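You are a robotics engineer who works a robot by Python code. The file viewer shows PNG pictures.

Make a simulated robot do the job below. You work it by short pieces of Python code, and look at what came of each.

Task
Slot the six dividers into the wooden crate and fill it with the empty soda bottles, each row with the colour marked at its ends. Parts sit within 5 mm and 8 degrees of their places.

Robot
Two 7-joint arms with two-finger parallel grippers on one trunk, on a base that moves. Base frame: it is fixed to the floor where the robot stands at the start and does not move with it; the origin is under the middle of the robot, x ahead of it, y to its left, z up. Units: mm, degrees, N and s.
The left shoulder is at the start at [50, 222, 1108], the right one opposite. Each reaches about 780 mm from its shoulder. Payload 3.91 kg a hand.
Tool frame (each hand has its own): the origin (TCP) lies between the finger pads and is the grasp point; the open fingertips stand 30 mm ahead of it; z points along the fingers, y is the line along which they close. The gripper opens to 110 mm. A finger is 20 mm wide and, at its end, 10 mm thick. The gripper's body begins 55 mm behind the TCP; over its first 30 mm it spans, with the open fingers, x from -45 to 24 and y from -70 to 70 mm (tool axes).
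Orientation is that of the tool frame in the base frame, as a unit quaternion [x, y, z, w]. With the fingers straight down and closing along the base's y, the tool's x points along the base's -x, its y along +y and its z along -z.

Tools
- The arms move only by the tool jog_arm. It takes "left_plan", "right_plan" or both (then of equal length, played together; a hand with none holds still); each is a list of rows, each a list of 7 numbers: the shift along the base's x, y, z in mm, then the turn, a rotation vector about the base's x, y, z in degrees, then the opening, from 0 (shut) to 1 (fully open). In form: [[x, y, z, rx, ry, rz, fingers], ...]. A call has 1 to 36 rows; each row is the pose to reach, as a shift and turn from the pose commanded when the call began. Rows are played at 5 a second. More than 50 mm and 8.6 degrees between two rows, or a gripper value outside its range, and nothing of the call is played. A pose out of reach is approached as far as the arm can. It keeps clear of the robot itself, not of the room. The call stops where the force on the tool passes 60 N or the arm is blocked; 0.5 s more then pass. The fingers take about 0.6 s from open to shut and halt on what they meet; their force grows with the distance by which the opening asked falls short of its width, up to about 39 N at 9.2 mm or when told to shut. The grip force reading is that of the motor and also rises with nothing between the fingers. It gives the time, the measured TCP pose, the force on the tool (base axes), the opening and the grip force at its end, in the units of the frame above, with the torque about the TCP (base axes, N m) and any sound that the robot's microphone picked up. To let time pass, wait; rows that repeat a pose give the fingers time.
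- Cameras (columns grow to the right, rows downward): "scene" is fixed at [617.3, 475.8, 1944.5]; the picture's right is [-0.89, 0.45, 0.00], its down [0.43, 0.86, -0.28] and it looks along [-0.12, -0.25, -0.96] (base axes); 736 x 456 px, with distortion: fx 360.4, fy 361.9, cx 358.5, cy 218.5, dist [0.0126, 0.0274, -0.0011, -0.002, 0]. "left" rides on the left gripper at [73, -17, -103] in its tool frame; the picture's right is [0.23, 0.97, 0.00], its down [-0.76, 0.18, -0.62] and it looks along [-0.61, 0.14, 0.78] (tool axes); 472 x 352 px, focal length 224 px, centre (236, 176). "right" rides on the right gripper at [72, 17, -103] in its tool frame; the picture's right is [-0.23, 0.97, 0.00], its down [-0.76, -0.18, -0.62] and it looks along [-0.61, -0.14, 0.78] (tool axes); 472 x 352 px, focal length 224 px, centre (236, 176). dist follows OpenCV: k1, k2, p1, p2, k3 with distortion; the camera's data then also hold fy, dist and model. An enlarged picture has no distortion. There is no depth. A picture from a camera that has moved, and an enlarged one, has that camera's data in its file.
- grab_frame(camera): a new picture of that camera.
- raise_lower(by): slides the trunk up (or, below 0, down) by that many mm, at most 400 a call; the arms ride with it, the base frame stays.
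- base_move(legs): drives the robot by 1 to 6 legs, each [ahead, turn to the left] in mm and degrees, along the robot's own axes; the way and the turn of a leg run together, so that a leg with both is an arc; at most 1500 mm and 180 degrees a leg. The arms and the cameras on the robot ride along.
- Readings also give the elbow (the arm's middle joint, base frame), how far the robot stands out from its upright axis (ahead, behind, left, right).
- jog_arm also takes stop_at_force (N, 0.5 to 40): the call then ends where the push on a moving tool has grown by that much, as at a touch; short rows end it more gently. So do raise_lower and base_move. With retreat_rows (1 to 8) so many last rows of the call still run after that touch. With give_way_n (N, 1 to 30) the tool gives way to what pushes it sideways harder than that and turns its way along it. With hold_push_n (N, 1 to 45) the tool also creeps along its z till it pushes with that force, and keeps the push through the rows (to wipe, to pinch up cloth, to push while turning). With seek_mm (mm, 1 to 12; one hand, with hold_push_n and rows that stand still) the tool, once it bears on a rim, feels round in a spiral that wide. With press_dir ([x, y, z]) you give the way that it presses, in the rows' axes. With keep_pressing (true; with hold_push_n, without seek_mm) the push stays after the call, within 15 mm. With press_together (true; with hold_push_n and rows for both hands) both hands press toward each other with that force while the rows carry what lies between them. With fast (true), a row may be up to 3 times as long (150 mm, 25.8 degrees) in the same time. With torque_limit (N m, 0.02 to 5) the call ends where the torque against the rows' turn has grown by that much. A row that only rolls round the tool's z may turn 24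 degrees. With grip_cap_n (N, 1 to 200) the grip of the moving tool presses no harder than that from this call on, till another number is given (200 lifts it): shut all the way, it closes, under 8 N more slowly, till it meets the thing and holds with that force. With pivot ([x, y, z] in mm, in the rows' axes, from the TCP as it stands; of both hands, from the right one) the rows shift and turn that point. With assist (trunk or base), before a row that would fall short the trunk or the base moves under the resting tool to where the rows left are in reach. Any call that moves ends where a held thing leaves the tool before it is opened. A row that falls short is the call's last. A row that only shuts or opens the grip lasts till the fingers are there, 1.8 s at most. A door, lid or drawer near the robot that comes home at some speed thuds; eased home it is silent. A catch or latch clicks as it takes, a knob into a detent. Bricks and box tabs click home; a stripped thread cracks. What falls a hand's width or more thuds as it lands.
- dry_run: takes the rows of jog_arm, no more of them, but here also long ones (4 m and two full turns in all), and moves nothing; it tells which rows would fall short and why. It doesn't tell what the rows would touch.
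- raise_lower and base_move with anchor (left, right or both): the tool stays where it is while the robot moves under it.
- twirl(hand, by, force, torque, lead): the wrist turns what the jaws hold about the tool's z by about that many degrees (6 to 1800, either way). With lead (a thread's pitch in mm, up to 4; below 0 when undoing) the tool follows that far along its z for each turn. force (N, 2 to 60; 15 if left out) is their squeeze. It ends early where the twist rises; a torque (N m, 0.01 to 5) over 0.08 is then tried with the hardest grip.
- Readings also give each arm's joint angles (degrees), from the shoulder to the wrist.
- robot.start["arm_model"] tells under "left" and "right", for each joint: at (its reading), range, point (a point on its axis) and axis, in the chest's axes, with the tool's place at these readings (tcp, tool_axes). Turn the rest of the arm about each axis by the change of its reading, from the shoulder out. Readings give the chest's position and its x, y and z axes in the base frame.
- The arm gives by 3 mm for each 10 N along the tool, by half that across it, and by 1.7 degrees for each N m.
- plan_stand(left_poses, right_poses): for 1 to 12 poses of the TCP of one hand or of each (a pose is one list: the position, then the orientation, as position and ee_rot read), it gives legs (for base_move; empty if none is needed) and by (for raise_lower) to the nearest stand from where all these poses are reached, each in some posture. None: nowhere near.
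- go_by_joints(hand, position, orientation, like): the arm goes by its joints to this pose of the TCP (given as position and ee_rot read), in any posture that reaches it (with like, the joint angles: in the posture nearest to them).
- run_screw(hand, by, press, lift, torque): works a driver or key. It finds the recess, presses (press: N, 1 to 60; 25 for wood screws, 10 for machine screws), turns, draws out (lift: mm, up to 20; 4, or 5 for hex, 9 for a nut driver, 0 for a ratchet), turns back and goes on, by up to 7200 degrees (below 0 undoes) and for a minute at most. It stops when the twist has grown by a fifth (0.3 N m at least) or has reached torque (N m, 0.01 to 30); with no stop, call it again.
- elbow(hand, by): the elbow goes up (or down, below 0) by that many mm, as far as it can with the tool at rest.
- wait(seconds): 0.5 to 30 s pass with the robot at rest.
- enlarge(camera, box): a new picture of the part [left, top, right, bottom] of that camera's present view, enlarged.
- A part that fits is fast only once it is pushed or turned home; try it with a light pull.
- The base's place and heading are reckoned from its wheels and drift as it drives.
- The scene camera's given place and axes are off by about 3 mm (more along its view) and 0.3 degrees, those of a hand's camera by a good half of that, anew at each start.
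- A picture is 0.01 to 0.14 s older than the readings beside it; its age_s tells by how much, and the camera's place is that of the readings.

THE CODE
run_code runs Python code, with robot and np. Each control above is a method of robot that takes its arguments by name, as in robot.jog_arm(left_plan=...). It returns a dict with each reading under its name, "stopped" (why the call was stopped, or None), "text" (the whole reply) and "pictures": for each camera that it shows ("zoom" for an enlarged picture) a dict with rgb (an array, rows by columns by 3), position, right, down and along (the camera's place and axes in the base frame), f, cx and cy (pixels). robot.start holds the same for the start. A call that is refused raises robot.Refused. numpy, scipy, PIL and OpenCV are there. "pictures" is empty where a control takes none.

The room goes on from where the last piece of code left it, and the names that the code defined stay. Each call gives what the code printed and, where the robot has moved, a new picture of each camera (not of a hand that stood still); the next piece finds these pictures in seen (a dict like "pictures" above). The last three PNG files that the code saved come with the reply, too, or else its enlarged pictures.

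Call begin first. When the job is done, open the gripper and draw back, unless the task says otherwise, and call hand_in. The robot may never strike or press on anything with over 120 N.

Request:
begin()

```text
The code runs in /workdir/runs/start0.
time_s: 0.0
left_position: [388.9, 109.5, 1044.9]
left_ee_rot: [-0.001, 1.0, 0.0, 0.001]
left_contact_force: [-0.1, -0.8, 1.0]
left_ft_torque: [-0.06, -0.02, 0.01]
left_finger_gap: 110.3
left_grasp_force: 0.0
left_joint angles: [111.4, 35.3, -91.1, 107.5, -69.9, 95.4, -106.9]
left_elbow: [286.3, 379.1, 1201.8]
right_position: [343.1, -208.7, 1055.4]
right_ee_rot: [0.001, 1.0, 0.001, 0.0]
right_contact_force: [0.6, -0.5, 1.0]
right_ft_torque: [-0.03, -0.01, 0.02]
right_finger_gap: 110.0
right_grasp_force: 0.0
right_joint angles: [90.0, 52.8, -60.4, 120.6, -73.9, 115.2, -108.6]
right_elbow: [241.4, -449.9, 1115.5]
trunk travel left (down, up): [-350.0, 132.0]
robot x, y, heading: [1.1, -5.1, -0.0]
stands out: [434.0, 293.0, 435.0, 518.0]
chest position: [-0.3, 0.8, 1107.2]
chest axes: [[1.0, 0.0, 0.0], [0.0, 1.0, 0.0], [0.0, 0.0, 1.0]]
at 0 s; pictures: scene, right, left
```

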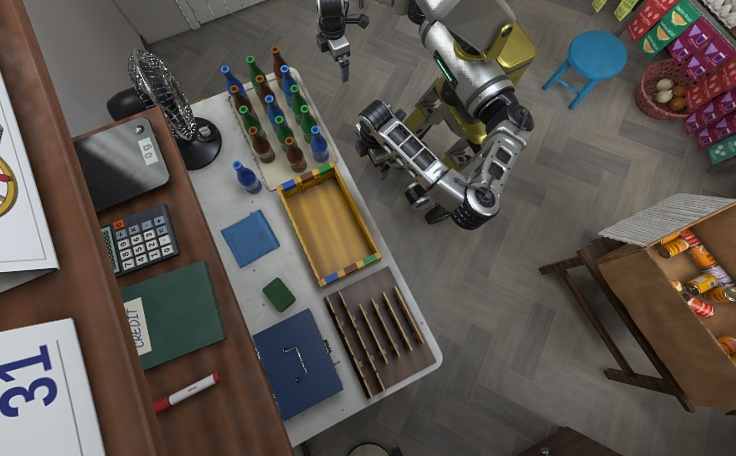

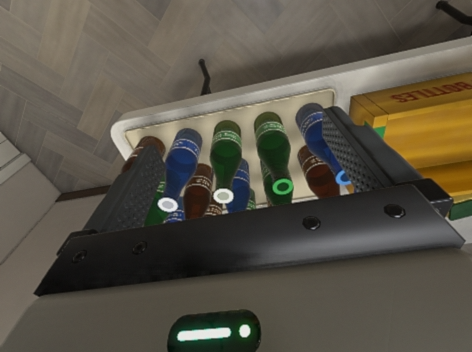

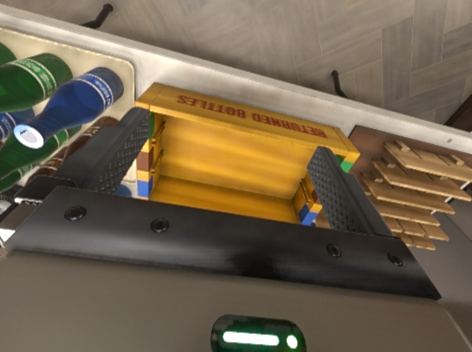

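```python
import json
from PIL import Image
s=robot.start
for k,v in s.items():
    if k not in('pictures','text'): print(k,v)
for c,p in s['pictures'].items():
    print(c,{k:v for k,v in p.items() if k!='rgb'})
Z={}
for name,box in dict(crate=[260,150,400,300],div=[310,255,450,405],bot=[205,40,345,200]).items():
    r=robot.enlarge(camera='scene',box=box)
    Z[name]=r['pictures']['zoom']
    print(name,Z[name]['rgb'].shape,{k:v for k,v in Z[name].items() if k!='rgb'})
    Image.fromarray(Z[name]['rgb']).save(name+'.png')
```

```text
stopped None
time_s 0.0
left_position [388.9, 109.5, 1044.9]
left_ee_rot [-0.001, 1.0, 0.0, 0.001]
left_contact_force [-0.1, -0.8, 1.0]
left_ft_torque [-0.06, -0.02, 0.01]
left_finger_gap 110.3
left_grasp_force 0.0
left_joint angles [111.4, 35.3, -91.1, 107.5, -69.9, 95.4, -106.9]
left_elbow [286.3, 379.1, 1201.8]
right_position [343.1, -208.7, 1055.4]
right_ee_rot [0.001, 1.0, 0.001, 0.0]
right_contact_force [0.6, -0.5, 1.0]
right_ft_torque [-0.03, -0.01, 0.02]
right_finger_gap 110.0
right_grasp_force 0.0
right_joint angles [90.0, 52.8, -60.4, 120.6, -73.9, 115.2, -108.6]
right_elbow [241.4, -449.9, 1115.5]
trunk travel left (down, up) [-350.0, 132.0]
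robot x, y, heading [1.1, -5.1, -0.0]
stands out [434.0, 293.0, 435.0, 518.0]
chest position [-0.3, 0.8, 1107.2]
chest axes [[1.0, 0.0, 0.0], [0.0, 1.0, 0.0], [0.0, 0.0, 1.0]]
arm_model {'left': {'at': [111.41, 35.31, -91.05, 107.52, -69.92, 95.45, -106.89], 'range': [[-66.0, 170.0], [-23.0, 147.0], [-147.0, 147.0], [2.0, 144.0], [-164.0, 164.0], [-115.0, 115.0], [-172.0, 172.0]], 'point': [[50.0, 157.8, 0.0], [50.0, 222.2, 0.0], [117.8, 273.8, 26.6], [287.0, 377.9, 92.5], [331.6, 296.3, 108.1], [388.5, 109.9, 126.8], [388.5, 109.9, 71.8]], 'axis': [[0.0, -1.0, 0.0], [-0.365, 0.0, 0.931], [-0.7597, -0.578, -0.2978], [0.355, 0.015, -0.9347], [-0.2907, 0.9521, -0.0952], [0.9564, 0.2921, 0.0006], [-0.0007, 0.0, 1.0]], 'slides': [False, False, False, False, False, False, False], 'tcp': [388.6, 109.8, -63.2], 'tool_axes': [[-1.0, -0.0016, -0.0007], [-0.0016, 1.0, 0.0], [0.0007, 0.0, -1.0]]}, 'right': {'at': [89.97, 52.82, -60.39, 120.59, -73.91, 115.16, -108.62], 'range': [[-66.0, 170.0], [-23.0, 147.0], [-147.0, 147.0], [2.0, 144.0], [-164.0, 164.0], [-115.0, 115.0], [-172.0, 172.0]], 'point': [[50.0, -157.8, 0.0], [50.0, -222.2, 0.0], [104.0, -293.4, 0.0], [243.7, -448.8, 9.8], [287.8, -378.2, 54.0], [344.4, -210.2, 137.3], [344.4, -210.2, 82.3]], 'axis': [[0.0, -1.0, 0.0], [-0.0006, 0.0, -1.0], [0.6044, -0.7967, -0.0003], [-0.3932, -0.2986, 0.8696], [0.289, 0.8577, 0.4252], [-0.9477, 0.3193, -0.0001], [0.0001, 0.0, -1.0]], 'slides': [False, False, False, False, False, False, False], 'tcp': [344.4, -210.2, -52.7], 'tool_axes': [[-1.0, 0.0, -0.0001], [0.0, 1.0, 0.0], [0.0001, 0.0, -1.0]]}}
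scene {'position': array([ 617.3,  475.8, 1944.5]), 'right': array([-0.8941,  0.4479,  0.    ]), 'down': array([ 0.4305,  0.8593, -0.276 ]), 'along': array([-0.1236, -0.2467, -0.9612]), 'f': 360.4, 'cx': 358.5, 'cy': 218.5, 'fy': 361.9, 'dist': array([ 0.0126,  0.0274, -0.0011, -0.002 ,  0.    ]), 'model': 'radial', 'age_s': 0.083}
right {'position': array([ 271.9, -193.2, 1158. ]), 'right': array([2.273e-01, 9.738e-01, 5.000e-04]), 'down': array([ 0.762 , -0.1782,  0.6225]), 'along': array([ 0.6063, -0.1411, -0.7825]), 'f': 223.9, 'cx': 236.0, 'cy': 176.0, 'age_s': 0.031}
left {'position': array([ 315.3,   92.8, 1148. ]), 'right': array([-0.2275,  0.9738,  0.0025]), 'down': array([0.7613, 0.1763, 0.624 ]), 'along': array([ 0.6072,  0.1439, -0.7815]), 'f': 223.9, 'cx': 236.0, 'cy': 176.0, 'age_s': 0.027}
crate (454, 736, 3) {'position': array([ 617.3,  475.8, 1944.5]), 'right': array([-0.8941,  0.4479,  0.    ]), 'down': array([ 0.4305,  0.8593, -0.276 ]), 'along': array([-0.1236, -0.2467, -0.9612]), 'f': 1096.6, 'cx': 454.1, 'cy': 207.2, 'age_s': 0.083}
div (454, 736, 3) {'position': array([ 617.3,  475.8, 1944.5]), 'right': array([-0.8941,  0.4479,  0.    ]), 'down': array([ 0.4305,  0.8593, -0.276 ]), 'along': array([-0.1236, -0.2467, -0.9612]), 'f': 1100.9, 'cx': 302.1, 'cy': -111.1, 'age_s': 0.083}
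bot (454, 736, 3) {'position': array([ 617.3,  475.8, 1944.5]), 'right': array([-0.8941,  0.4479,  0.    ]), 'down': array([ 0.4305,  0.8593, -0.276 ]), 'along': array([-0.1236, -0.2467, -0.9612]), 'f': 1034.2, 'cx': 605.9, 'cy': 506.7, 'age_s': 0.083}
at 0 s; pictures: crate.png, div.png, bot.png
```

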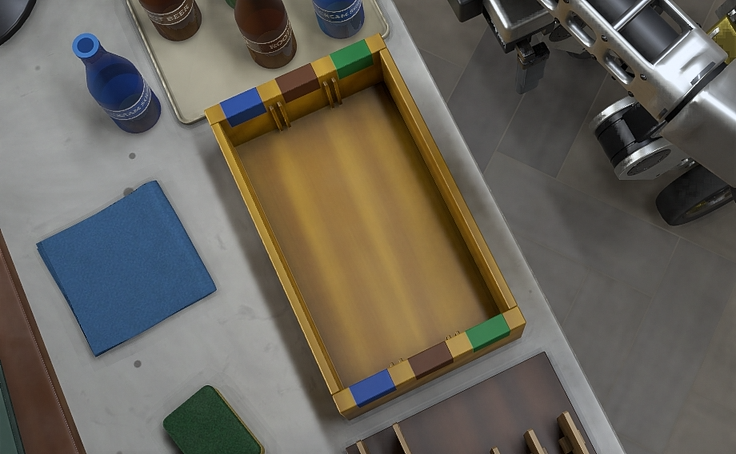

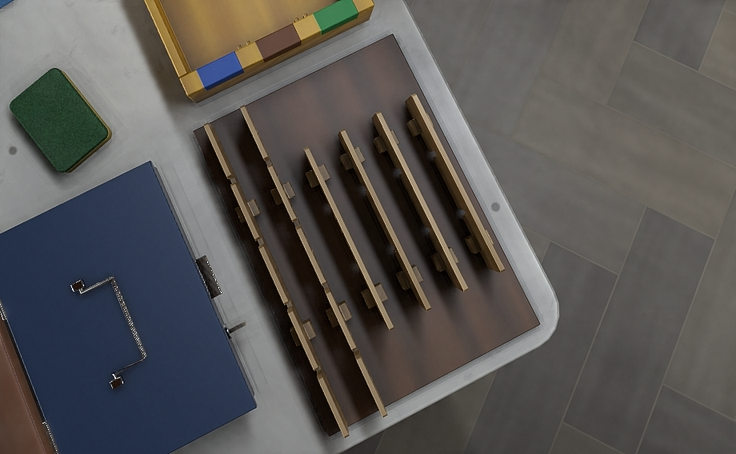

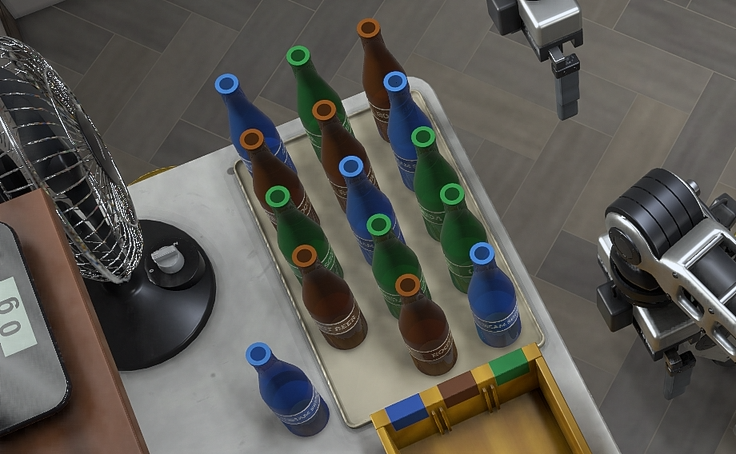

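```python
import cv2
from scipy.spatial.transform import Rotation as R
def ray(p,u,v):
    if 'dist' in p and p.get('dist') is not None:
        K=np.array([[p['f'],0,p['cx']],[0,p.get('fy',p['f']),p['cy']],[0,0,1.]])
        x,y=cv2.undistortPoints(np.array([[[u,v]]],float),K,np.array(p['dist'],float))[0,0]
    else:
        x=(u-p['cx'])/p['f'];y=(v-p['cy'])/p.get('fy',p['f'])
    d=np.array(p['along'])+x*np.array(p['right'])+y*np.array(p['down'])
    return np.array(p['position'],float),d/np.linalg.norm(d)
def atz(p,u,v,z):
    o,d=ray(p,u,v);return o+d*(z-o[2])/d[2]
def proj(p,X):
    X=np.array(X,float)-p['position']
    c=np.array([X@p['right'],X@p['down'],X@p['along']])
    if 'dist' in p and p.get('dist') is not None:
        K=np.array([[p['f'],0,p['cx']],[0,p.get('fy',p['f']),p['cy']],[0,0,1.]])
        return cv2.projectPoints(c[None],np.zeros(3),np.zeros(3),K,np.array(p['dist'],float))[0][0,0]
    return np.array([p['cx']+p['f']*c[0]/c[2],p['cy']+p['f']*c[1]/c[2]])
def tri(obs):
    A=np.zeros((3,3));b=np.zeros(3);L=[]
    for p,u,v in obs:
        o,d=ray(p,u,v);M=np.eye(3)-np.outer(d,d);A+=M;b+=M@o;L.append((M,o))
    X=np.linalg.solve(A,b)
    return X,[round(float(np.linalg.norm(M@(X-o))),1) for M,o in L]
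def zoom(cam,box,name):
    r=robot.enlarge(camera=cam,box=box);p=r['pictures']['zoom'];Z[name]=p
    Image.fromarray(p['rgb']).save(name+'.png');return p
np.set_printoptions(precision=1,suppress=True)
zoom('left',[330,110,472,260],'l1')
zoom('left',[120,70,370,240],'l2')
zoom('right',[100,80,380,240],'r1')
```

```text
at 0 s; pictures: l1.png, l2.png, r1.png
```

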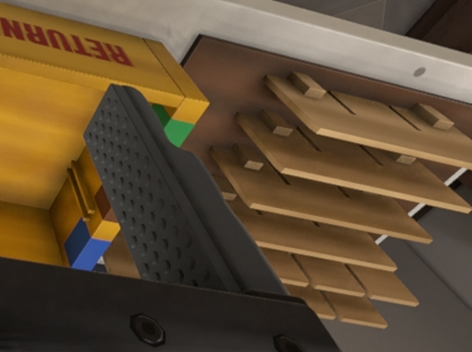

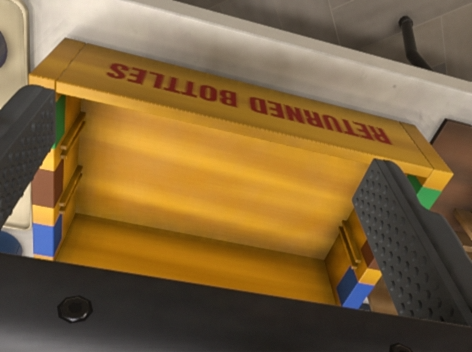

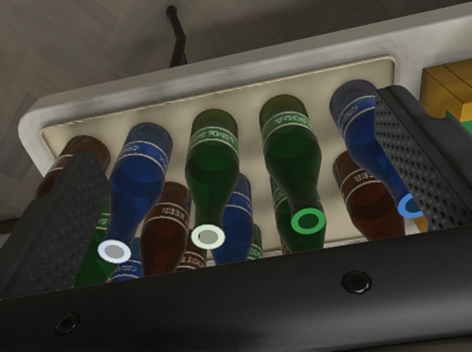

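```python
print('crate top near -y',tri([(Z['crate'],380,35),(Z['l2'],28,75)]))
print('crate top near +y',tri([(Z['crate'],525,322),(Z['l2'],452,172)]))
print('crate top near +y',tri([(Z['crate'],525,322),(Z['l1'],209,103)]))
print('rack corner',tri([(Z['div'],392,35),(Z['l1'],199,35)]))
print('dot',tri([(Z['div'],495,207),(Z['l1'],419,72)]))
print('short div top',tri([(Z['div'],413,96),(Z['l1'],319,133)]))
print('bottles',tri([(Z['bot'],452,194),(Z['r1'],308,219)]),tri([(Z['bot'],423,137),(Z['r1'],208,236)]),tri([(Z['bot'],396,81),(Z['r1'],114,251)]))
```

```text
crate top near -y (array([459.3, -20. , 836.6]), [1.2, 1.2])
crate top near +y (array([463.9, 334. , 839.4]), [1.5, 1.5])
crate top near +y (array([464.3, 334.2, 841.6]), [1.4, 1.4])
rack corner (array([450. , 361.1, 750.9]), [0.5, 0.5])
dot (array([438.3, 567.8, 748.8]), [0.0, 0.0])
short div top (array([471.5, 432.5, 836.3]), [0.8, 0.8])
bottles (array([ 476.9, -179.6,  935.4]), [3.4, 3.4]) (array([ 476.7, -261.1,  935.1]), [3.4, 3.4]) (array([ 475.1, -343.3,  935. ]), [3.3, 3.3])
at 0 s; pictures: none, as the robot has not moved
```

```python
for n,uv in dict(a=(380,35),b=(205,110),c=(525,322),d=(340,410)).items(): print(n,atz(Z['crate'],*uv,839))
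for n,uv in dict(s1a=(413,96),s1b=(501,270),s2a=(378,114),s2b=(465,289),s3a=(343,131),s3b=(428,308),s4a=(307,150),s4b=(391,328),l1a=(244,107),l1b=(385,415),l2a=(207,125),l2b=(346,436)).items(): print(n,atz(Z['div'],*uv,836))
B=dict(b=[(227,82),(396,81),(351,166),(481,253),(258,353)],g=[(298,55),(423,137),(452,194),(277,196),(379,225)],r=[(368,28),(323,110),(252,138),(304,256),(408,285)])
for c in B:
    for uv in B[c]: print(c,atz(Z['bot'],*uv,935))
zoom('scene',[270,160,340,205],'c1')
zoom('scene',[310,245,390,295],'c2')
zoom('scene',[130,30,290,200],'c3')
```

```text
a [459.8 -20.3 839. ]
b [666.1 -25.3 839. ]
c [465.1 333.1 839. ]
d [670.9 329.  839. ]
s1a [472.1 432.1 836. ]
s1b [474.5 613.9 836. ]
s2a [511.4 432.1 836. ]
s2b [513.5 613.5 836. ]
s3a [549.9 431.2 836. ]
s3b [552.9 612.7 836. ]
s4a [589.8 431.6 836. ]
s4b [592.4 612.6 836. ]
l1a [627.  366.6 836. ]
l1b [632.3 676.3 836. ]
l2a [667.2 366.  836. ]
l2b [672.5 675.8 836. ]
b [ 649.7 -433.5  935. ]
b [ 475.2 -347.6  935. ]
b [ 565.  -266.8  935. ]
b [ 480.3 -102.2  935. ]
b [ 741.5 -100.2  935. ]
g [ 562.7 -431.3  935. ]
g [ 477.6 -265.2  935. ]
g [ 478.5 -183.4  935. ]
g [ 653.4 -268.2  935. ]
g [ 566.4 -183.9  935. ]
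r [ 475.4 -429.6  935. ]
r [ 565.2 -349.   935. ]
r [ 651.1 -350.6  935. ]
r [ 654.6 -185.4  935. ]
r [ 567.2 -102.4  935. ]
at 0 s; pictures: c1.png, c2.png, c3.png
```

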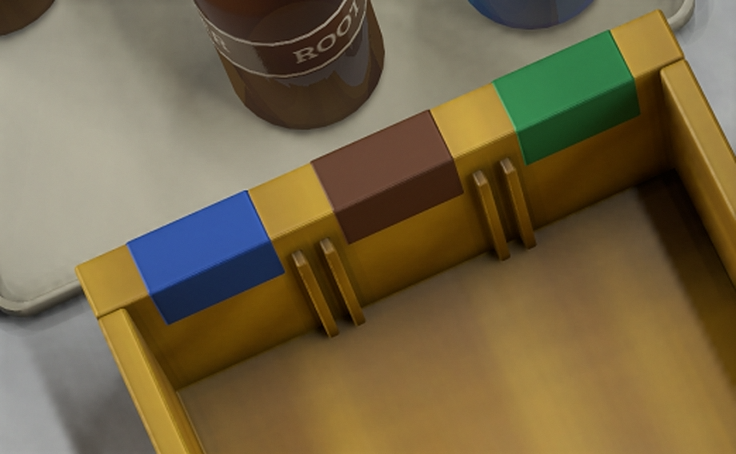

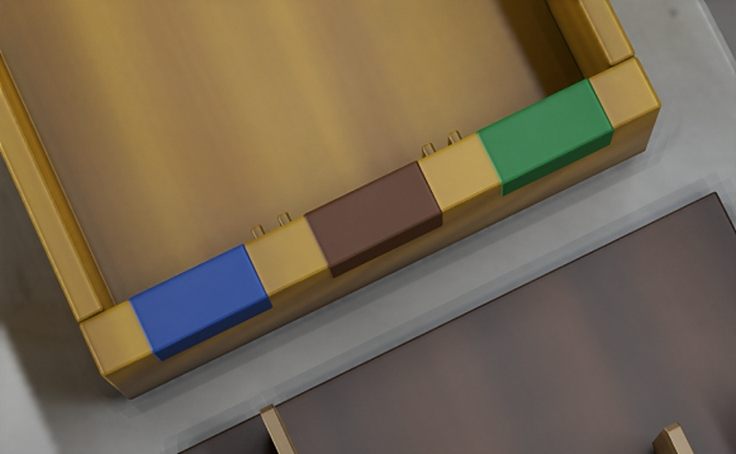

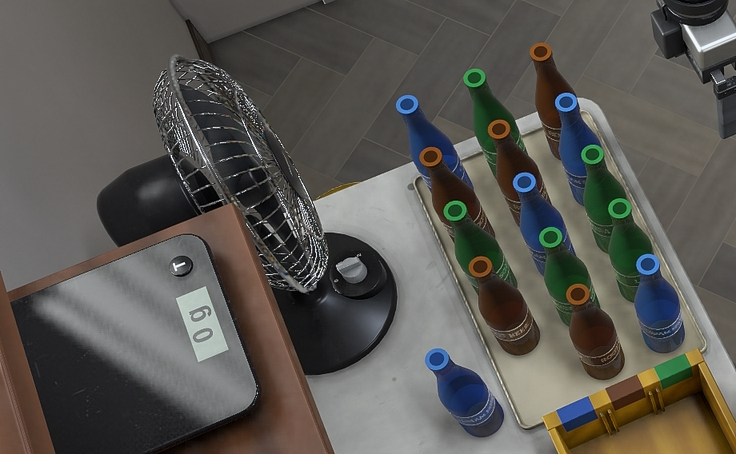

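```python
ST=dict(robot.start)
GR={'left':1.0,'right':1.0}
def upd(r):
    for k,v in r.items():
        if k not in('pictures',): ST[k]=v
    return r
def pos(h): return np.array(ST[h+'_position'],float)
def rot(h): return R.from_quat(ST[h+'_ee_rot'])
DOWN=R.from_quat([0,1,0,0])
def ori(yaw=0,tilt=0,roll=0):
    # tilt>0: fingers swing toward the (yawed) +x
    return R.from_euler('z',yaw,degrees=True)*R.from_euler('y',-tilt,degrees=True)*R.from_euler('x',roll,degrees=True)*DOWN
def mkrows(h,P=None,Q=None,g=None,step=35,astep=7,hold=0,ease=True):
    p0=pos(h);r0=rot(h)
    d=np.zeros(3) if P is None else np.array(P,float)-p0
    rv=np.zeros(3) if Q is None else (Q*r0.inv()).as_rotvec(degrees=True)
    g=GR[h] if g is None else g
    m=max(np.linalg.norm(d)/step,np.linalg.norm(rv)/astep,1e-6)
    n=int(np.ceil(m))
    if ease and n>=2:
        w=np.array([0.5]+[1]*(n-1)+[0.5]);t=np.cumsum(w)/w.sum()
    else: t=np.arange(1,n+1)/n
    rows=[[*(d*k),*(rv*k),g] for k in t]
    rows+= [rows[-1]]*hold
    return [[float(x) for x in r] for r in rows]
def show(h,r=None):
    print(h,'t',ST['time_s'],'p',pos(h),'rv',(rot(h)*DOWN.inv()).as_rotvec(degrees=True),'F',ST[h+'_contact_force'],'T',ST[h+'_ft_torque'],'gap',ST[h+'_finger_gap'],'gf',ST[h+'_grasp_force'],'stop',ST.get('stopped'))
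def mv(h,P=None,Q=None,g=None,step=35,astep=7,hold=0,quiet=False,**kw):
    rows=mkrows(h,P,Q,g,step,astep,hold)
    assert len(rows)<=36,len(rows)
    r=upd(robot.jog_arm(**{h+'_plan':rows},**kw))
    if g is not None: GR[h]=g
    if not quiet or r['stopped']: show(h)
    return r
def dry(h,P=None,Q=None):
    rows=mkrows(h,P,Q,None,45,8)
    return robot.dry_run(**{h+'_plan':rows})['text']
for z in [1100,1200,1300,1400]:
    print(z,atz(s['pictures']['scene'],72,140,z),atz(s['pictures']['scene'],164,104,z),atz(s['pictures']['scene'],292,450,z))
print(dry('left',[670,520,900]))
q=[0,1,0,0]
print(robot.plan_stand(left_poses=[[670,520,830]+q,[470,520,830]+q,[600,155,830]+q,[670,520,950]+q])['text'])
print(robot.plan_stand(right_poses=[[650,-433,920]+q,[475,-430,920]+q,[630,280,920]+q,[741,-100,920]+q])['text'])
```

```text
1100 [1065.3 -249.8 1100. ] [ 827.9 -251.6 1100. ] [ 849.1  636.7 1100. ]
1200 [1012.3 -163.8 1200. ] [ 803.  -165.5 1200. ] [ 821.6  617.7 1200. ]
1300 [ 959.2  -77.9 1300. ] [ 778.1  -79.4 1300. ] [ 794.2  598.6 1300. ]
1400 [ 906.2    8.  1400. ] [ 753.1    6.8 1400. ] [ 766.7  579.6 1400. ]
left hand would fall short: row 9, 10, 11, 12, 13 (row 9: joint 7 at its end (1 is at the shoulder); short by 21.0 mm and 0.0 degrees; no clear posture reaches the last pose from here; it does with the base 200.0 mm ahead and 0.0 to the left; with assist the robot looks for a place from which the rows are in reach)
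legs: [[0.0, 18.4], [237.2, 0.0], [0.0, -18.4]]
by: 0.0
legs: [[0.0, 18.4], [237.2, 0.0], [0.0, 11.6]]
by: -100.0
at 0 s; pictures: scene
```

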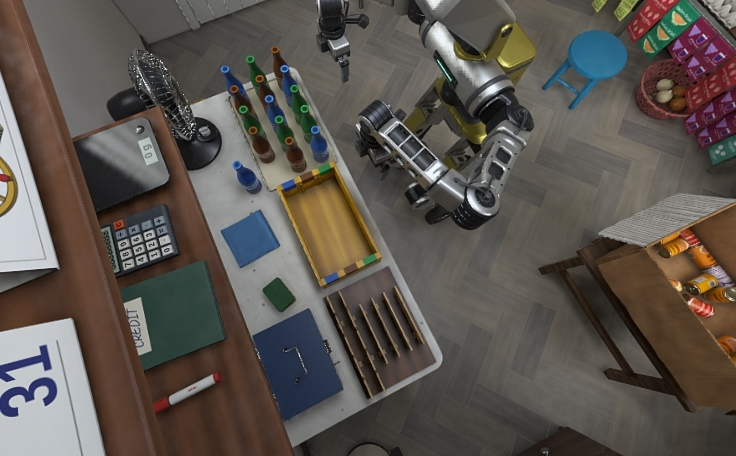

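```python
print(dry('right',[300,-208,1080],ori(0,-30)))
print(dry('left',[420,200,1150],ori(0,65)))
```

```text
every row is in reach
every row is in reach
at 0 s; pictures: scene
```

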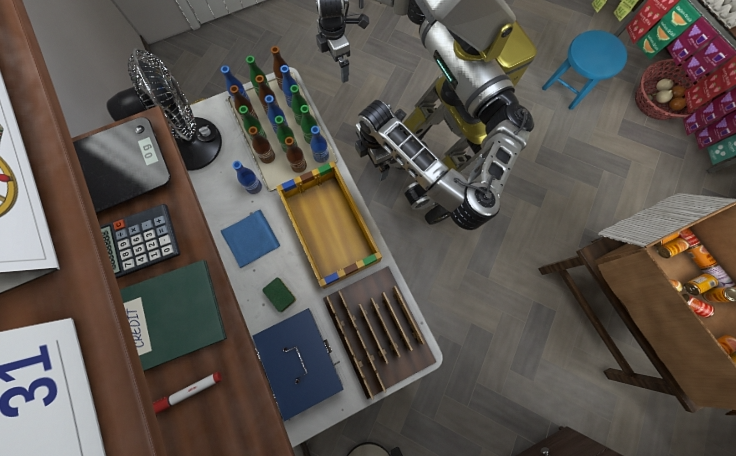

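```python
r=mv('right',[300,-208,1080],ori(0,-30))
r=mv('left',[420,200,1150],ori(0,65))
print(r['text'])
```

```text
right t 1.6 p [ 301.1 -210.1 1080.6] rv [-0.1 29.9  0.1] F [-0.9, 0.1, 1.0] T [0.02, -0.01, -0.01] gap 110.0 gf 0.2 stop None
left t 4.4 p [ 419.3  198.9 1149.8] rv [  0.1 -65.3   0.1] F [0.1, 0.4, -0.1] T [-0.01, 0.01, 0.0] gap 110.3 gf 0.0 stop None
time_s: 4.4
left_position: [419.3, 198.9, 1149.8]
left_ee_rot: [-0.001, 0.842, 0.001, 0.539]
left_contact_force: [0.1, 0.4, -0.1]
left_ft_torque: [-0.01, 0.01, 0.0]
left_finger_gap: 110.3
left_grasp_force: 0.0
left_joint angles: [121.0, 62.7, -89.3, 141.4, -123.1, 84.0, -99.7]
left_elbow: [180.7, 477.2, 1184.1]
right_position: [301.2, -210.2, 1080.3]
right_ee_rot: [-0.001, 0.966, -0.002, -0.258]
right_contact_force: [0.3, -0.4, -0.4]
right_ft_torque: [0.05, 0.01, 0.01]
right_finger_gap: 110.0
right_grasp_force: 0.0
right_joint angles: [109.7, 51.4, -87.7, 109.2, -43.7, 115.5, -110.5]
right_elbow: [237.9, -442.1, 1175.6]
left joints allow a turn about the tool's z of: [80.0, -300.0]
trunk travel left (down, up): [-350.0, 132.0]
robot x, y, heading: [1.1, -5.1, -0.0]
stands out: [451.0, 293.0, 535.0, 504.0]
chest position: [0.7, -0.9, 1108.9]
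chest axes: [[1.0, 0.0, 0.0], [0.0, 1.0, 0.0], [0.0, 0.0, 1.0]]
at 4 s; pictures: scene, right, left
```

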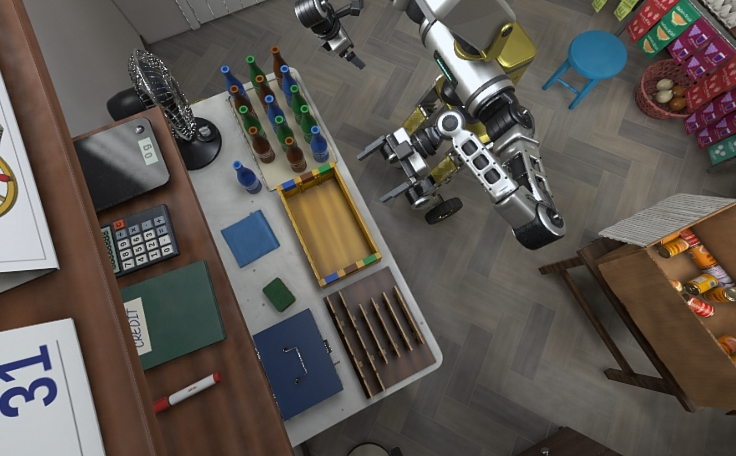

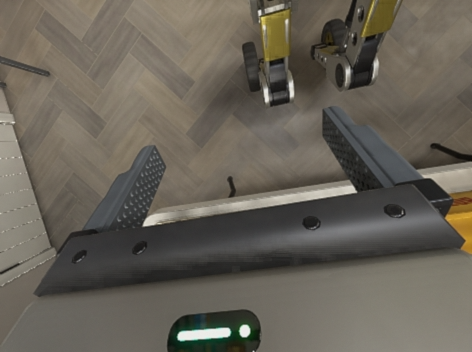

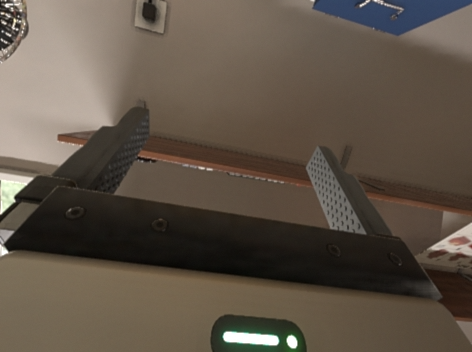

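```python
print('shelf',tri([(seen['scene'],164,104),(seen['left'],57,137)]))
print('knee',tri([(seen['scene'],417,195),(seen['right'],357,78)]))
print('wheel',tri([(seen['scene'],443,210),(seen['right'],393,5)]))
print('feet',atz(seen['right'],231,178,0),atz(seen['right'],434,146,0))
print('feet',atz(s['pictures']['right'],202,61,0),atz(s['pictures']['left'],108,7,0),atz(s['pictures']['left'],335,72,0))
zoom('scene',[380,80,540,240],'k1')
zoom('right',[220,0,420,130],'k2')
```

```text
shelf (array([ 796.7, -131.9, 1233. ]), [4.6, 4.6])
knee (array([161.4, 115.3, 469.3]), [8.0, 8.0])
wheel (array([ 43.3, 221.7, 469.7]), [41.0, 41.0])
feet [ 463.  -397.7    0. ] [487.  618.7   0. ]
feet [ 461.4 -400.6    0. ] [ 464.2 -407.     0. ] [479.4 621.2   0. ]
at 4 s; pictures: k1.png, k2.png
```

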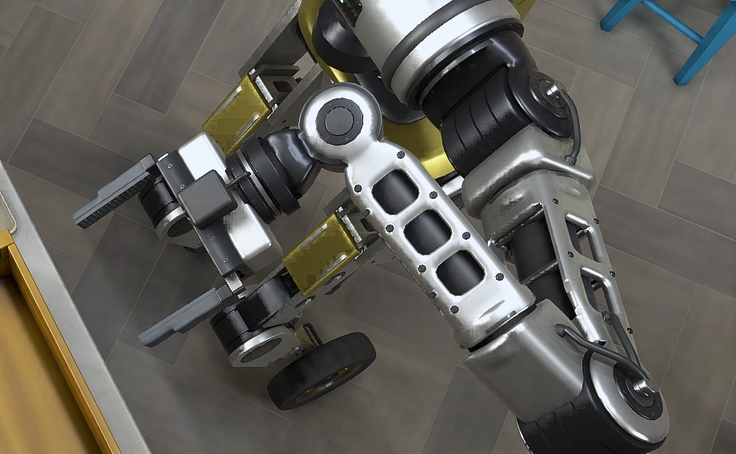

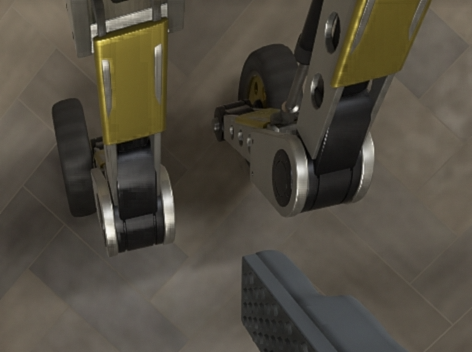

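```python
print('edge',atz(Z['crate'],625,450,748),atz(Z['crate'],400,15,748))
r=mv('right',[330,-230,1080],ori(0,0))
r=mv('left',[350,230,1080],ori(0,0))
r=upd(robot.base_move(legs=[[205,0]]))
print(r['text'])
```

```text
edge [421.1 491.4 748. ] [414.2 -73.9 748. ]
right t 6.1 p [ 331.5 -228.4 1078.5] rv [0.1 0.2 0. ] F [0.4, -0.1, 0.7] T [0.01, 0.01, 0.0] gap 110.0 gf 0.1 stop None
left t 8.7 p [ 350.2  231.7 1079.1] rv [-0.1  0.  -0.2] F [0.9, -0.3, 0.0] T [-0.02, 0.0, -0.01] gap 110.3 gf 0.0 stop None
time_s: 10.6
left_position: [554.3, 228.6, 1079.7]
left_ee_rot: [0.004, 1.0, 0.0, 0.002]
left_contact_force: [0.3, 0.0, 0.5]
left_ft_torque: [0.02, -0.01, -0.01]
left_finger_gap: 110.3
left_grasp_force: 0.0
left_joint angles: [118.0, 58.8, -89.7, 117.0, -65.6, 104.4, -118.8]
left_elbow: [406.7, 462.6, 1188.8]
right_position: [533.6, -231.1, 1079.6]
right_ee_rot: [0.002, 1.0, 0.002, -0.002]
right_contact_force: [0.1, 0.0, 0.1]
right_ft_torque: [-0.01, 0.0, 0.02]
right_finger_gap: 110.0
right_grasp_force: 0.0
right_joint angles: [118.2, 60.3, -88.2, 120.8, -63.6, 104.8, -115.8]
right_elbow: [398.3, -472.0, 1188.7]
trunk travel left (down, up): [-351.0, 132.0]
robot x, y, heading: [204.6, -1.1, -0.2]
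stands out: [396.0, 293.0, 527.0, 532.0]
chest position: [203.1, -2.7, 1108.1]
chest axes: [[1.0, -0.0037, -0.0003], [0.0037, 1.0, 0.0], [0.0003, 0.0, 1.0]]
at 11 s; pictures: scene, right, left
```

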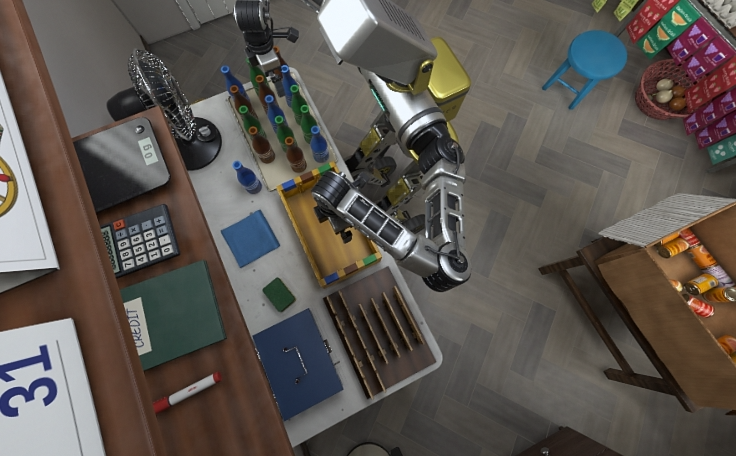

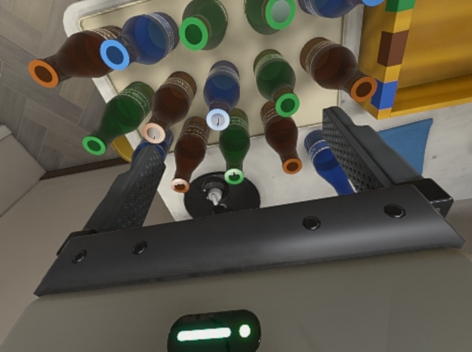

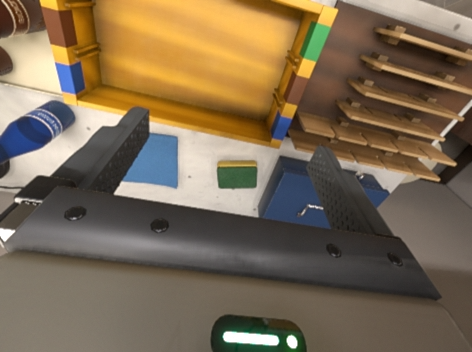

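```python
def zat(cam,X,half,name,p=None):
    p=p or robot.grab_frame(camera=cam)['pictures'][cam]
    u,v=proj(p,X);H,W=p['rgb'].shape[:2]
    hw=half;hh=half*H/W
    u=min(max(u,hw),W-hw);v=min(max(v,hh),H-hh)
    z=zoom(cam,[int(u-hw),int(v-hh),int(u+hw),int(v+hh)],name)
    return z
def up(name,k=2):
    im=Image.fromarray(Z[name]['rgb']);im.resize((im.width*k,im.height*k),Image.BICUBIC).save(name+'.png')
r=mv('left',[560,150,960],ori(0,-12),g=0.15,hold=2)
Z['A']=r['pictures']['left']
zat('left',[562,-5,825],100,'A1');up('A1')
zat('left',[567,315,825],100,'A2');up('A2')
```

```text
left t 12.2 p [560.3 151.  958.4] rv [ 0.  12.1  0. ] F [0.1, -0.2, 1.0] T [0.01, -0.02, -0.04] gap 16.9 gf 0.0 stop None
Traceback (most recent call last):
  File "code10", line 11, in <module>
    Z['A']=r['pictures']['left']
           ~~~~~~~~~~~~~^^^^^^^^
KeyError: 'left'
at 12 s; pictures: scene, left
```

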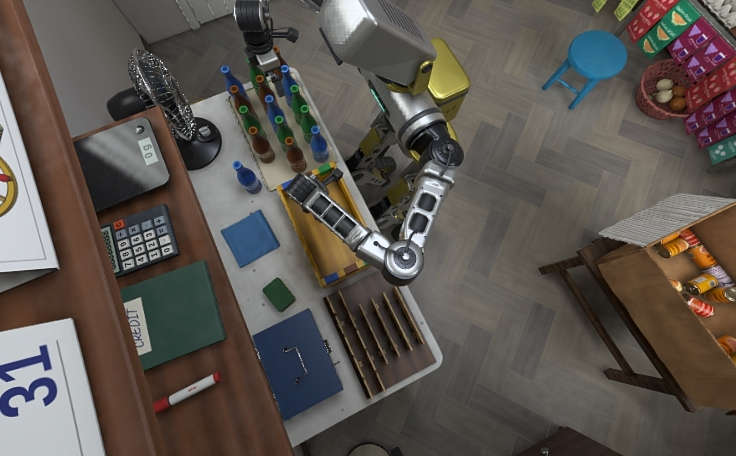

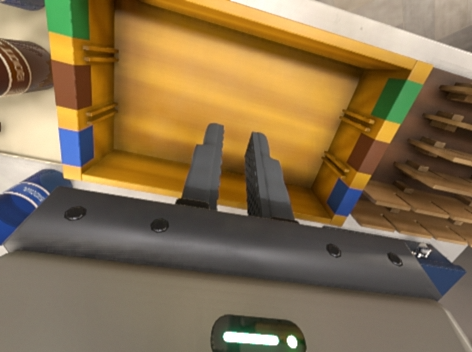

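```python
Z['A']=seen['left']
zoom('left',[35,30,145,140],'A1');up('A1')
zoom('left',[305,85,415,195],'A2');up('A2')
print(Z['A1']['rgb'].shape,Z['A1']['f'])
```

```text
(352, 472, 3) 716.6
at 12 s; pictures: A1.png, A2.png
```

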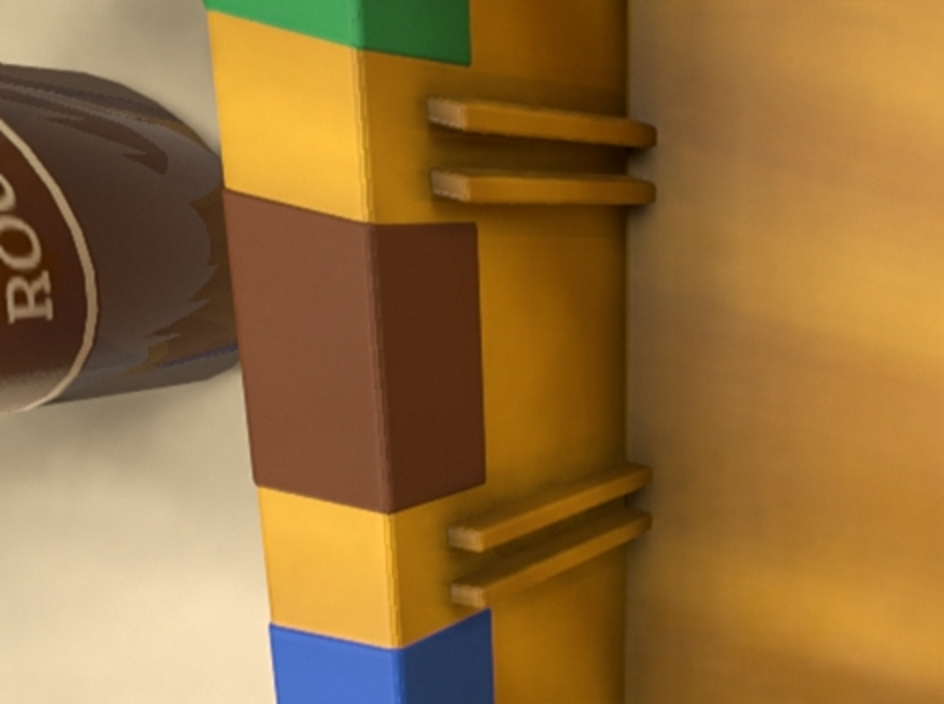

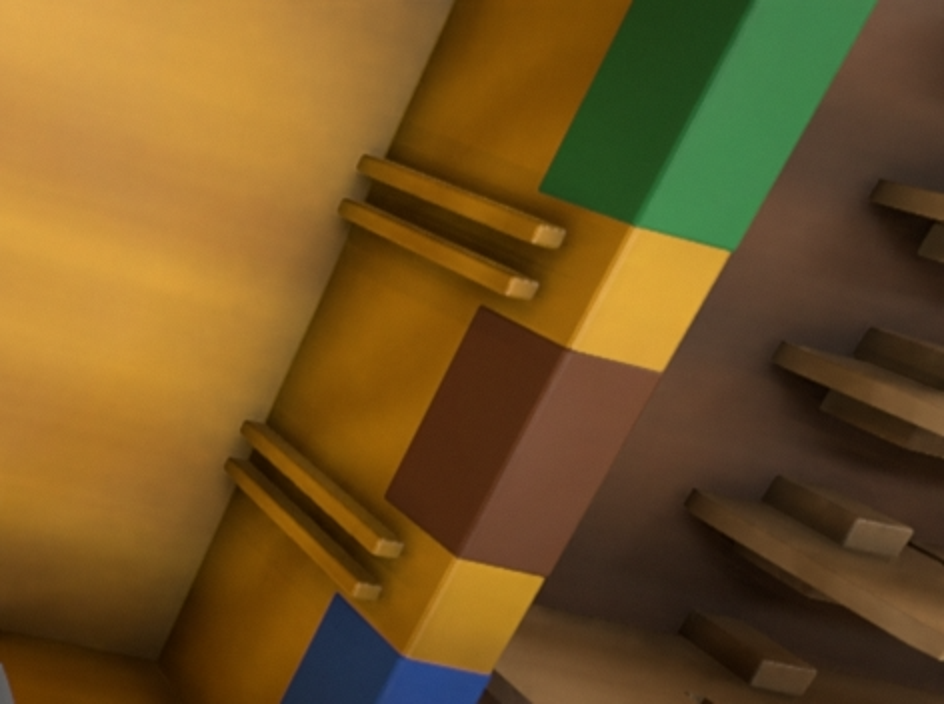

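```python
OBS={}
def add(view,d,k=2):
    for n,(u,v) in d.items(): OBS.setdefault(n,[]).append((view,(u+0.5)/k-0.5,(v+0.5)/k-0.5))
def T(n): return tri([(Z[w],u,v) for w,u,v in OBS[n]])
add('A1',dict(mi1=(360,48),mi2=(372,224),mi3=(389,514),mi4=(401,649),mo1=(206,9),mo2=(223,189),mo3=(254,485),mo4=(269,623),mr1=(445,112),mr2=(449,184),mr3=(466,538),mr4=(469,595)))
add('A2',dict(pi1=(634,225),pi2=(569,348),pi3=(457,558),pi4=(402,655),po1=(734,251),po2=(663,373),po3=(545,577),po4=(489,675),pr1=(548,236),pr2=(521,288),pr3=(388,549),pr4=(367,591)))
r=mv('left',[550,290,930],ori(90,0),g=1,hold=2)
zat('left',[567,313,830],65,'B2');up('B2')
r=mv('left',[550,90,930],ori(90,-25),g=1,hold=2)
zat('left',[562,0,830],75,'B1');up('B1')
```

```text
left t 15.5 p [550.8 290.6 929.8] rv [-0.1  0.  89.9] F [-0.1, 0.2, -0.4] T [0.03, -0.03, 0.01] gap 109.6 gf 0.0 stop None
left t 17.6 p [548.7  87.6 930.6] rv [-19.5  19.6  88.5] F [-0.3, -0.4, -0.4] T [-0.01, 0.03, 0.0] gap 109.6 gf 0.1 stop None
at 18 s; pictures: scene, left, B2.png, B1.png
```

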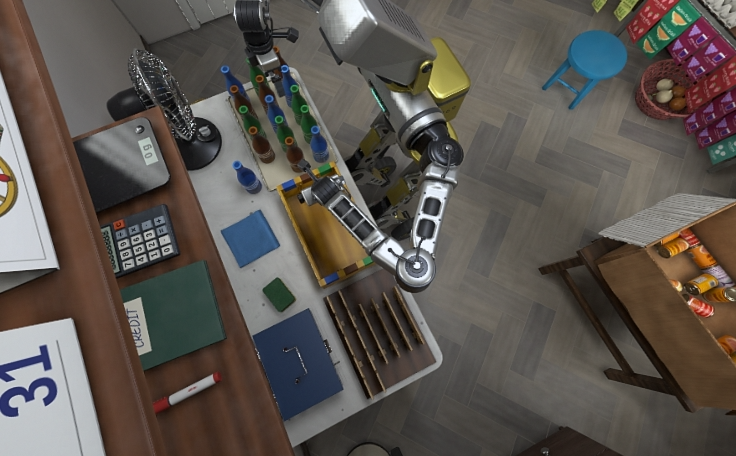

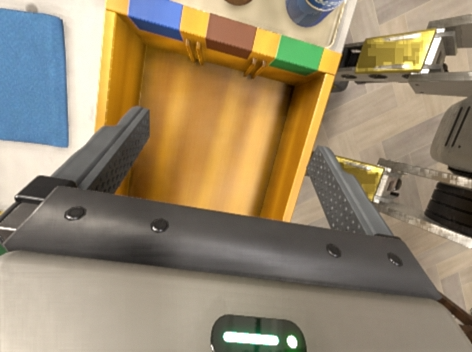

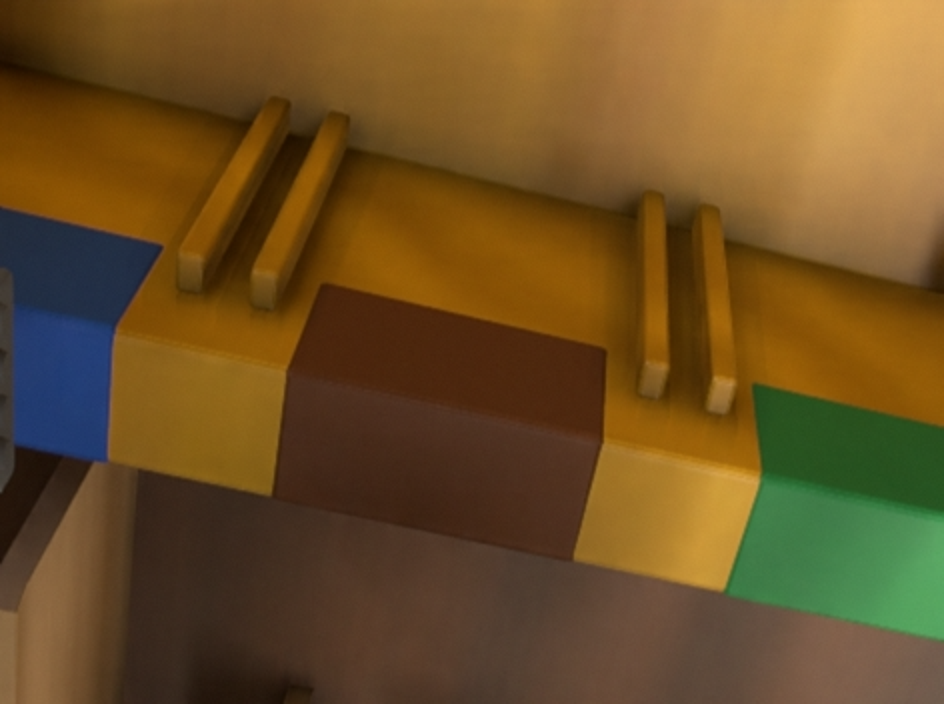

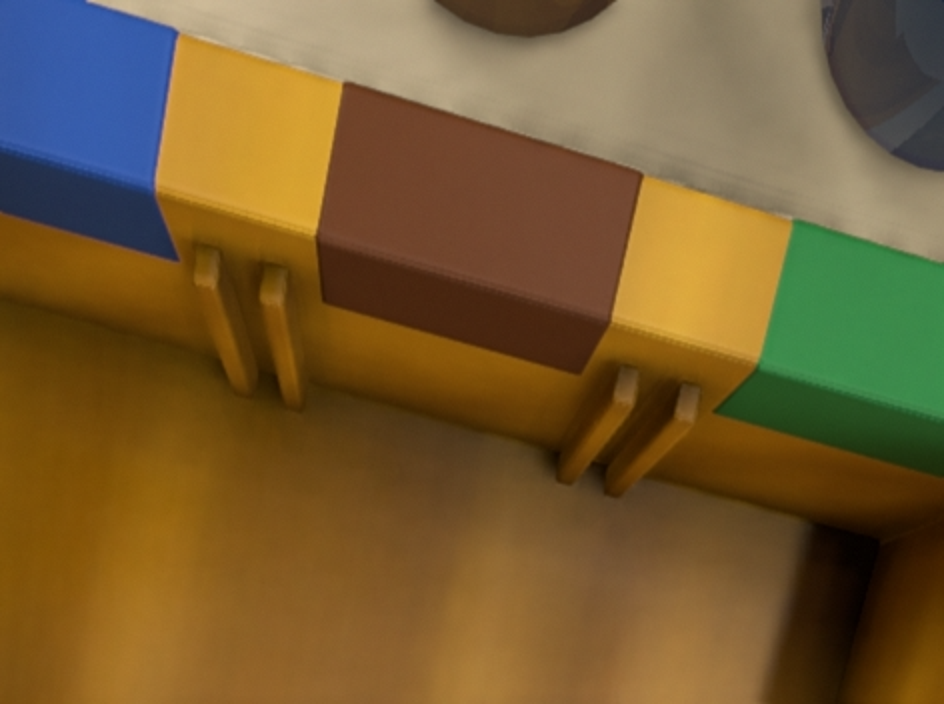

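```python
add('B2',dict(pi1=(761,475),pi2=(604,442),pi3=(288,370),pi4=(115,329),po1=(725,593),po2=(573,561),po3=(273,496),po4=(107,461),pr1=(720,395),pr2=(653,379),pr3=(264,290),pr4=(190,273)))
add('B1',dict(mi1=(758,363),mi2=(611,322),mi3=(317,235),mi4=(156,190),mo1=(794,218),mo2=(644,174),mo3=(344,81),mo4=(178,31),mr1=(687,402),mr2=(626,385),mr3=(273,285),mr4=(206,268)))
for n in OBS: print(n,*T(n))
print(Z['B1']['position'],Z['B2']['position'],Z['A1']['position'])
print(ST['text'])
```

```text
mi1 [520.5   0.5 836.3] [0.5, 0.5]
mi2 [542.7   0.6 837.3] [0.4, 0.4]
mi3 [584.6  -0.2 837.5] [0.4, 0.4]
mi4 [606.6  -0.4 837.2] [0.2, 0.2]
mo1 [520.3 -18.4 837.2] [0.5, 0.5]
mo2 [542.5 -17.9 838.8] [0.5, 0.5]
mo3 [584.2 -18.9 838.4] [0.5, 0.5]
mo4 [606.1 -19.1 838.7] [0.5, 0.5]
mr1 [526.9   4.1 822.5] [0.7, 0.7]
mr2 [536.7   3.9 822.3] [0.7, 0.7]
mr3 [591.    3.  822.1] [0.5, 0.5]
mr4 [600.7   3.3 822.6] [0.5, 0.5]
pi1 [525.4 320.2 832.8] [0.1, 0.1]
pi2 [547.8 319.7 833.4] [0.2, 0.2]
pi3 [590.6 318.5 834.1] [0.2, 0.2]
pi4 [613.2 318.5 832.8] [0.1, 0.1]
po1 [525.6 339.2 834.1] [0.1, 0.1]
po2 [548.3 338.4 834.5] [0.3, 0.3]
po3 [590.9 338.  833.8] [0.2, 0.2]
po4 [613.6 337.8 833.5] [0.2, 0.2]
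pr1 [531.7 316.6 818.1] [0.1, 0.1]
pr2 [541.6 316.3 818.2] [0.1, 0.1]
pr3 [596.8 315.2 818.6] [0.2, 0.2]
pr4 [606.8 315.3 818.3] [0.1, 0.1]
[ 565.6   65.8 1055. ] [ 566.5  217.5 1033.1] [ 509.6  134.9 1074.7]
time_s: 17.6
left_position: [548.7, 87.6, 930.6]
left_ee_rot: [0.691, -0.69, 0.152, 0.153]
left_contact_force: [-0.3, -0.4, -0.4]
left_mean force: [-0.27, -0.4, 0.15]
left_ft_torque: [-0.01, 0.03, 0.0]
left_finger_gap: 109.6
left_grasp_force: 0.1
left_joint angles: [98.9, 50.9, -100.8, 126.5, -80.5, 59.6, -17.1]
left_elbow: [455.6, 439.9, 1136.6]
right_position: [533.9, -231.2, 1079.8]
right_ee_rot: [0.002, 1.0, 0.002, -0.002]
right_contact_force: [-0.2, 1.0, 1.4]
right_mean force: [0.05, 0.02, 0.29]
right_ft_torque: [-0.03, -0.02, -0.02]
right_finger_gap: 110.0
right_grasp_force: 0.1
right_joint angles: [118.3, 60.3, -88.2, 120.7, -63.5, 104.9, -115.8]
right_elbow: [393.8, -472.4, 1187.5]
left joints allow a turn about the tool's z of: [150.0, -190.0]
trunk travel left (down, up): [-351.0, 132.0]
robot x, y, heading: [200.8, -1.2, 0.1]
stands out: [415.0, 293.0, 504.0, 532.0]
chest position: [203.6, -0.9, 1108.4]
chest axes: [[1.0, -0.0037, 0.0], [0.0037, 1.0, 0.0], [0.0, 0.0, 1.0]]
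at 18 s; pictures: none, as the robot has not moved
```

```python
def crop(cam,X,half,p,name=None):
    u,v=proj(p,X);H,W=p['rgb'].shape[:2]
    if not(-10<u<W+10 and -10<v<H*(0.65 if cam!='scene' else 1)): return None
    hw=half;hh=half*H/W
    u=min(max(u,hw),W-hw);v=min(max(v,hh),H-hh)
    z=robot.enlarge(camera=cam,box=[int(u-hw),int(v-hh),int(u+hw),int(v+hh)])['pictures']['zoom']
    if name: Z[name]=z;Image.fromarray(z['rgb']).save(name+'.png')
    return z
VIEWS=[('left',0,Z['A1']),('left',0,Z['A2']),('left',1,Z['B2']),('left',2,Z['B1']),('scene',3,Z['c1']),('scene',3,Z['c2'])]
def crate_views(h,vid,half=95):
    p=robot.grab_frame(camera=h)['pictures'][h]
    for X in ([563,-5,830],[569,323,830]):
        z=crop(h,X,half,p)
        if z is not None: VIEWS.append((h,vid,z))
    return p
th=[]
for i,(P,Q) in enumerate([([570,130,950],ori(150,-15)),([530,170,960],ori(178,-15)),([560,330,960],ori(90,-10)),([570,250,930],ori(40,-5)),([610,160,950],ori(0,0)),([540,90,930],ori(-15,-25))]):
    d=dry('left',P,Q)
    if 'every row' not in d: print(i,d);continue
    mv('left',P,Q,g=1 if i in(2,3) else 0.1,hold=3)
    th.append(crate_views('left',4+i)['rgb'])
while len(th)<6: th.append(th[0]*0)
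Image.fromarray(np.vstack([np.hstack(th[:3]),np.hstack(th[3:])])).save('th.png')
print(len(VIEWS))
```

```text
left t 20.2 p [570.7 132.5 951.8] rv [-19.9   5.4 148.7] F [-0.2, -0.2, 0.1] T [-0.01, -0.02, 0.0] gap 10.7 gf 0.0 stop None
left t 22.1 p [528.7 167.8 959.6] rv [-23.2   0.7 176.5] F [1.2, -0.4, -1.2] T [-0.01, 0.01, 0.03] gap 10.7 gf 0.0 stop None
left t 25.6 p [560.6 332.9 959.6] rv [-8.3  7.4 89.8] F [-0.8, -0.1, 0.1] T [0.03, 0.0, 0.05] gap 110.4 gf 0.0 stop None
left t 28.1 p [570.6 248.4 930.6] rv [-1.8  4.7 40. ] F [0.0, -0.7, -0.4] T [0.0, 0.02, 0.01] gap 110.4 gf 0.0 stop None
left t 30.2 p [611.5 158.9 949.5] rv [0.3 0.2 0.1] F [0.1, 0.9, 0.3] T [0.0, 0.02, 0.06] gap 11.2 gf 0.0 stop None
left t 32.1 p [537.8  92.1 930.2] rv [  3.1  24.4 -14.7] F [0.2, -0.5, -0.2] T [-0.01, 0.01, 0.0] gap 11.2 gf 0.1 stop None
15
at 32 s; pictures: scene, left, th.png
```

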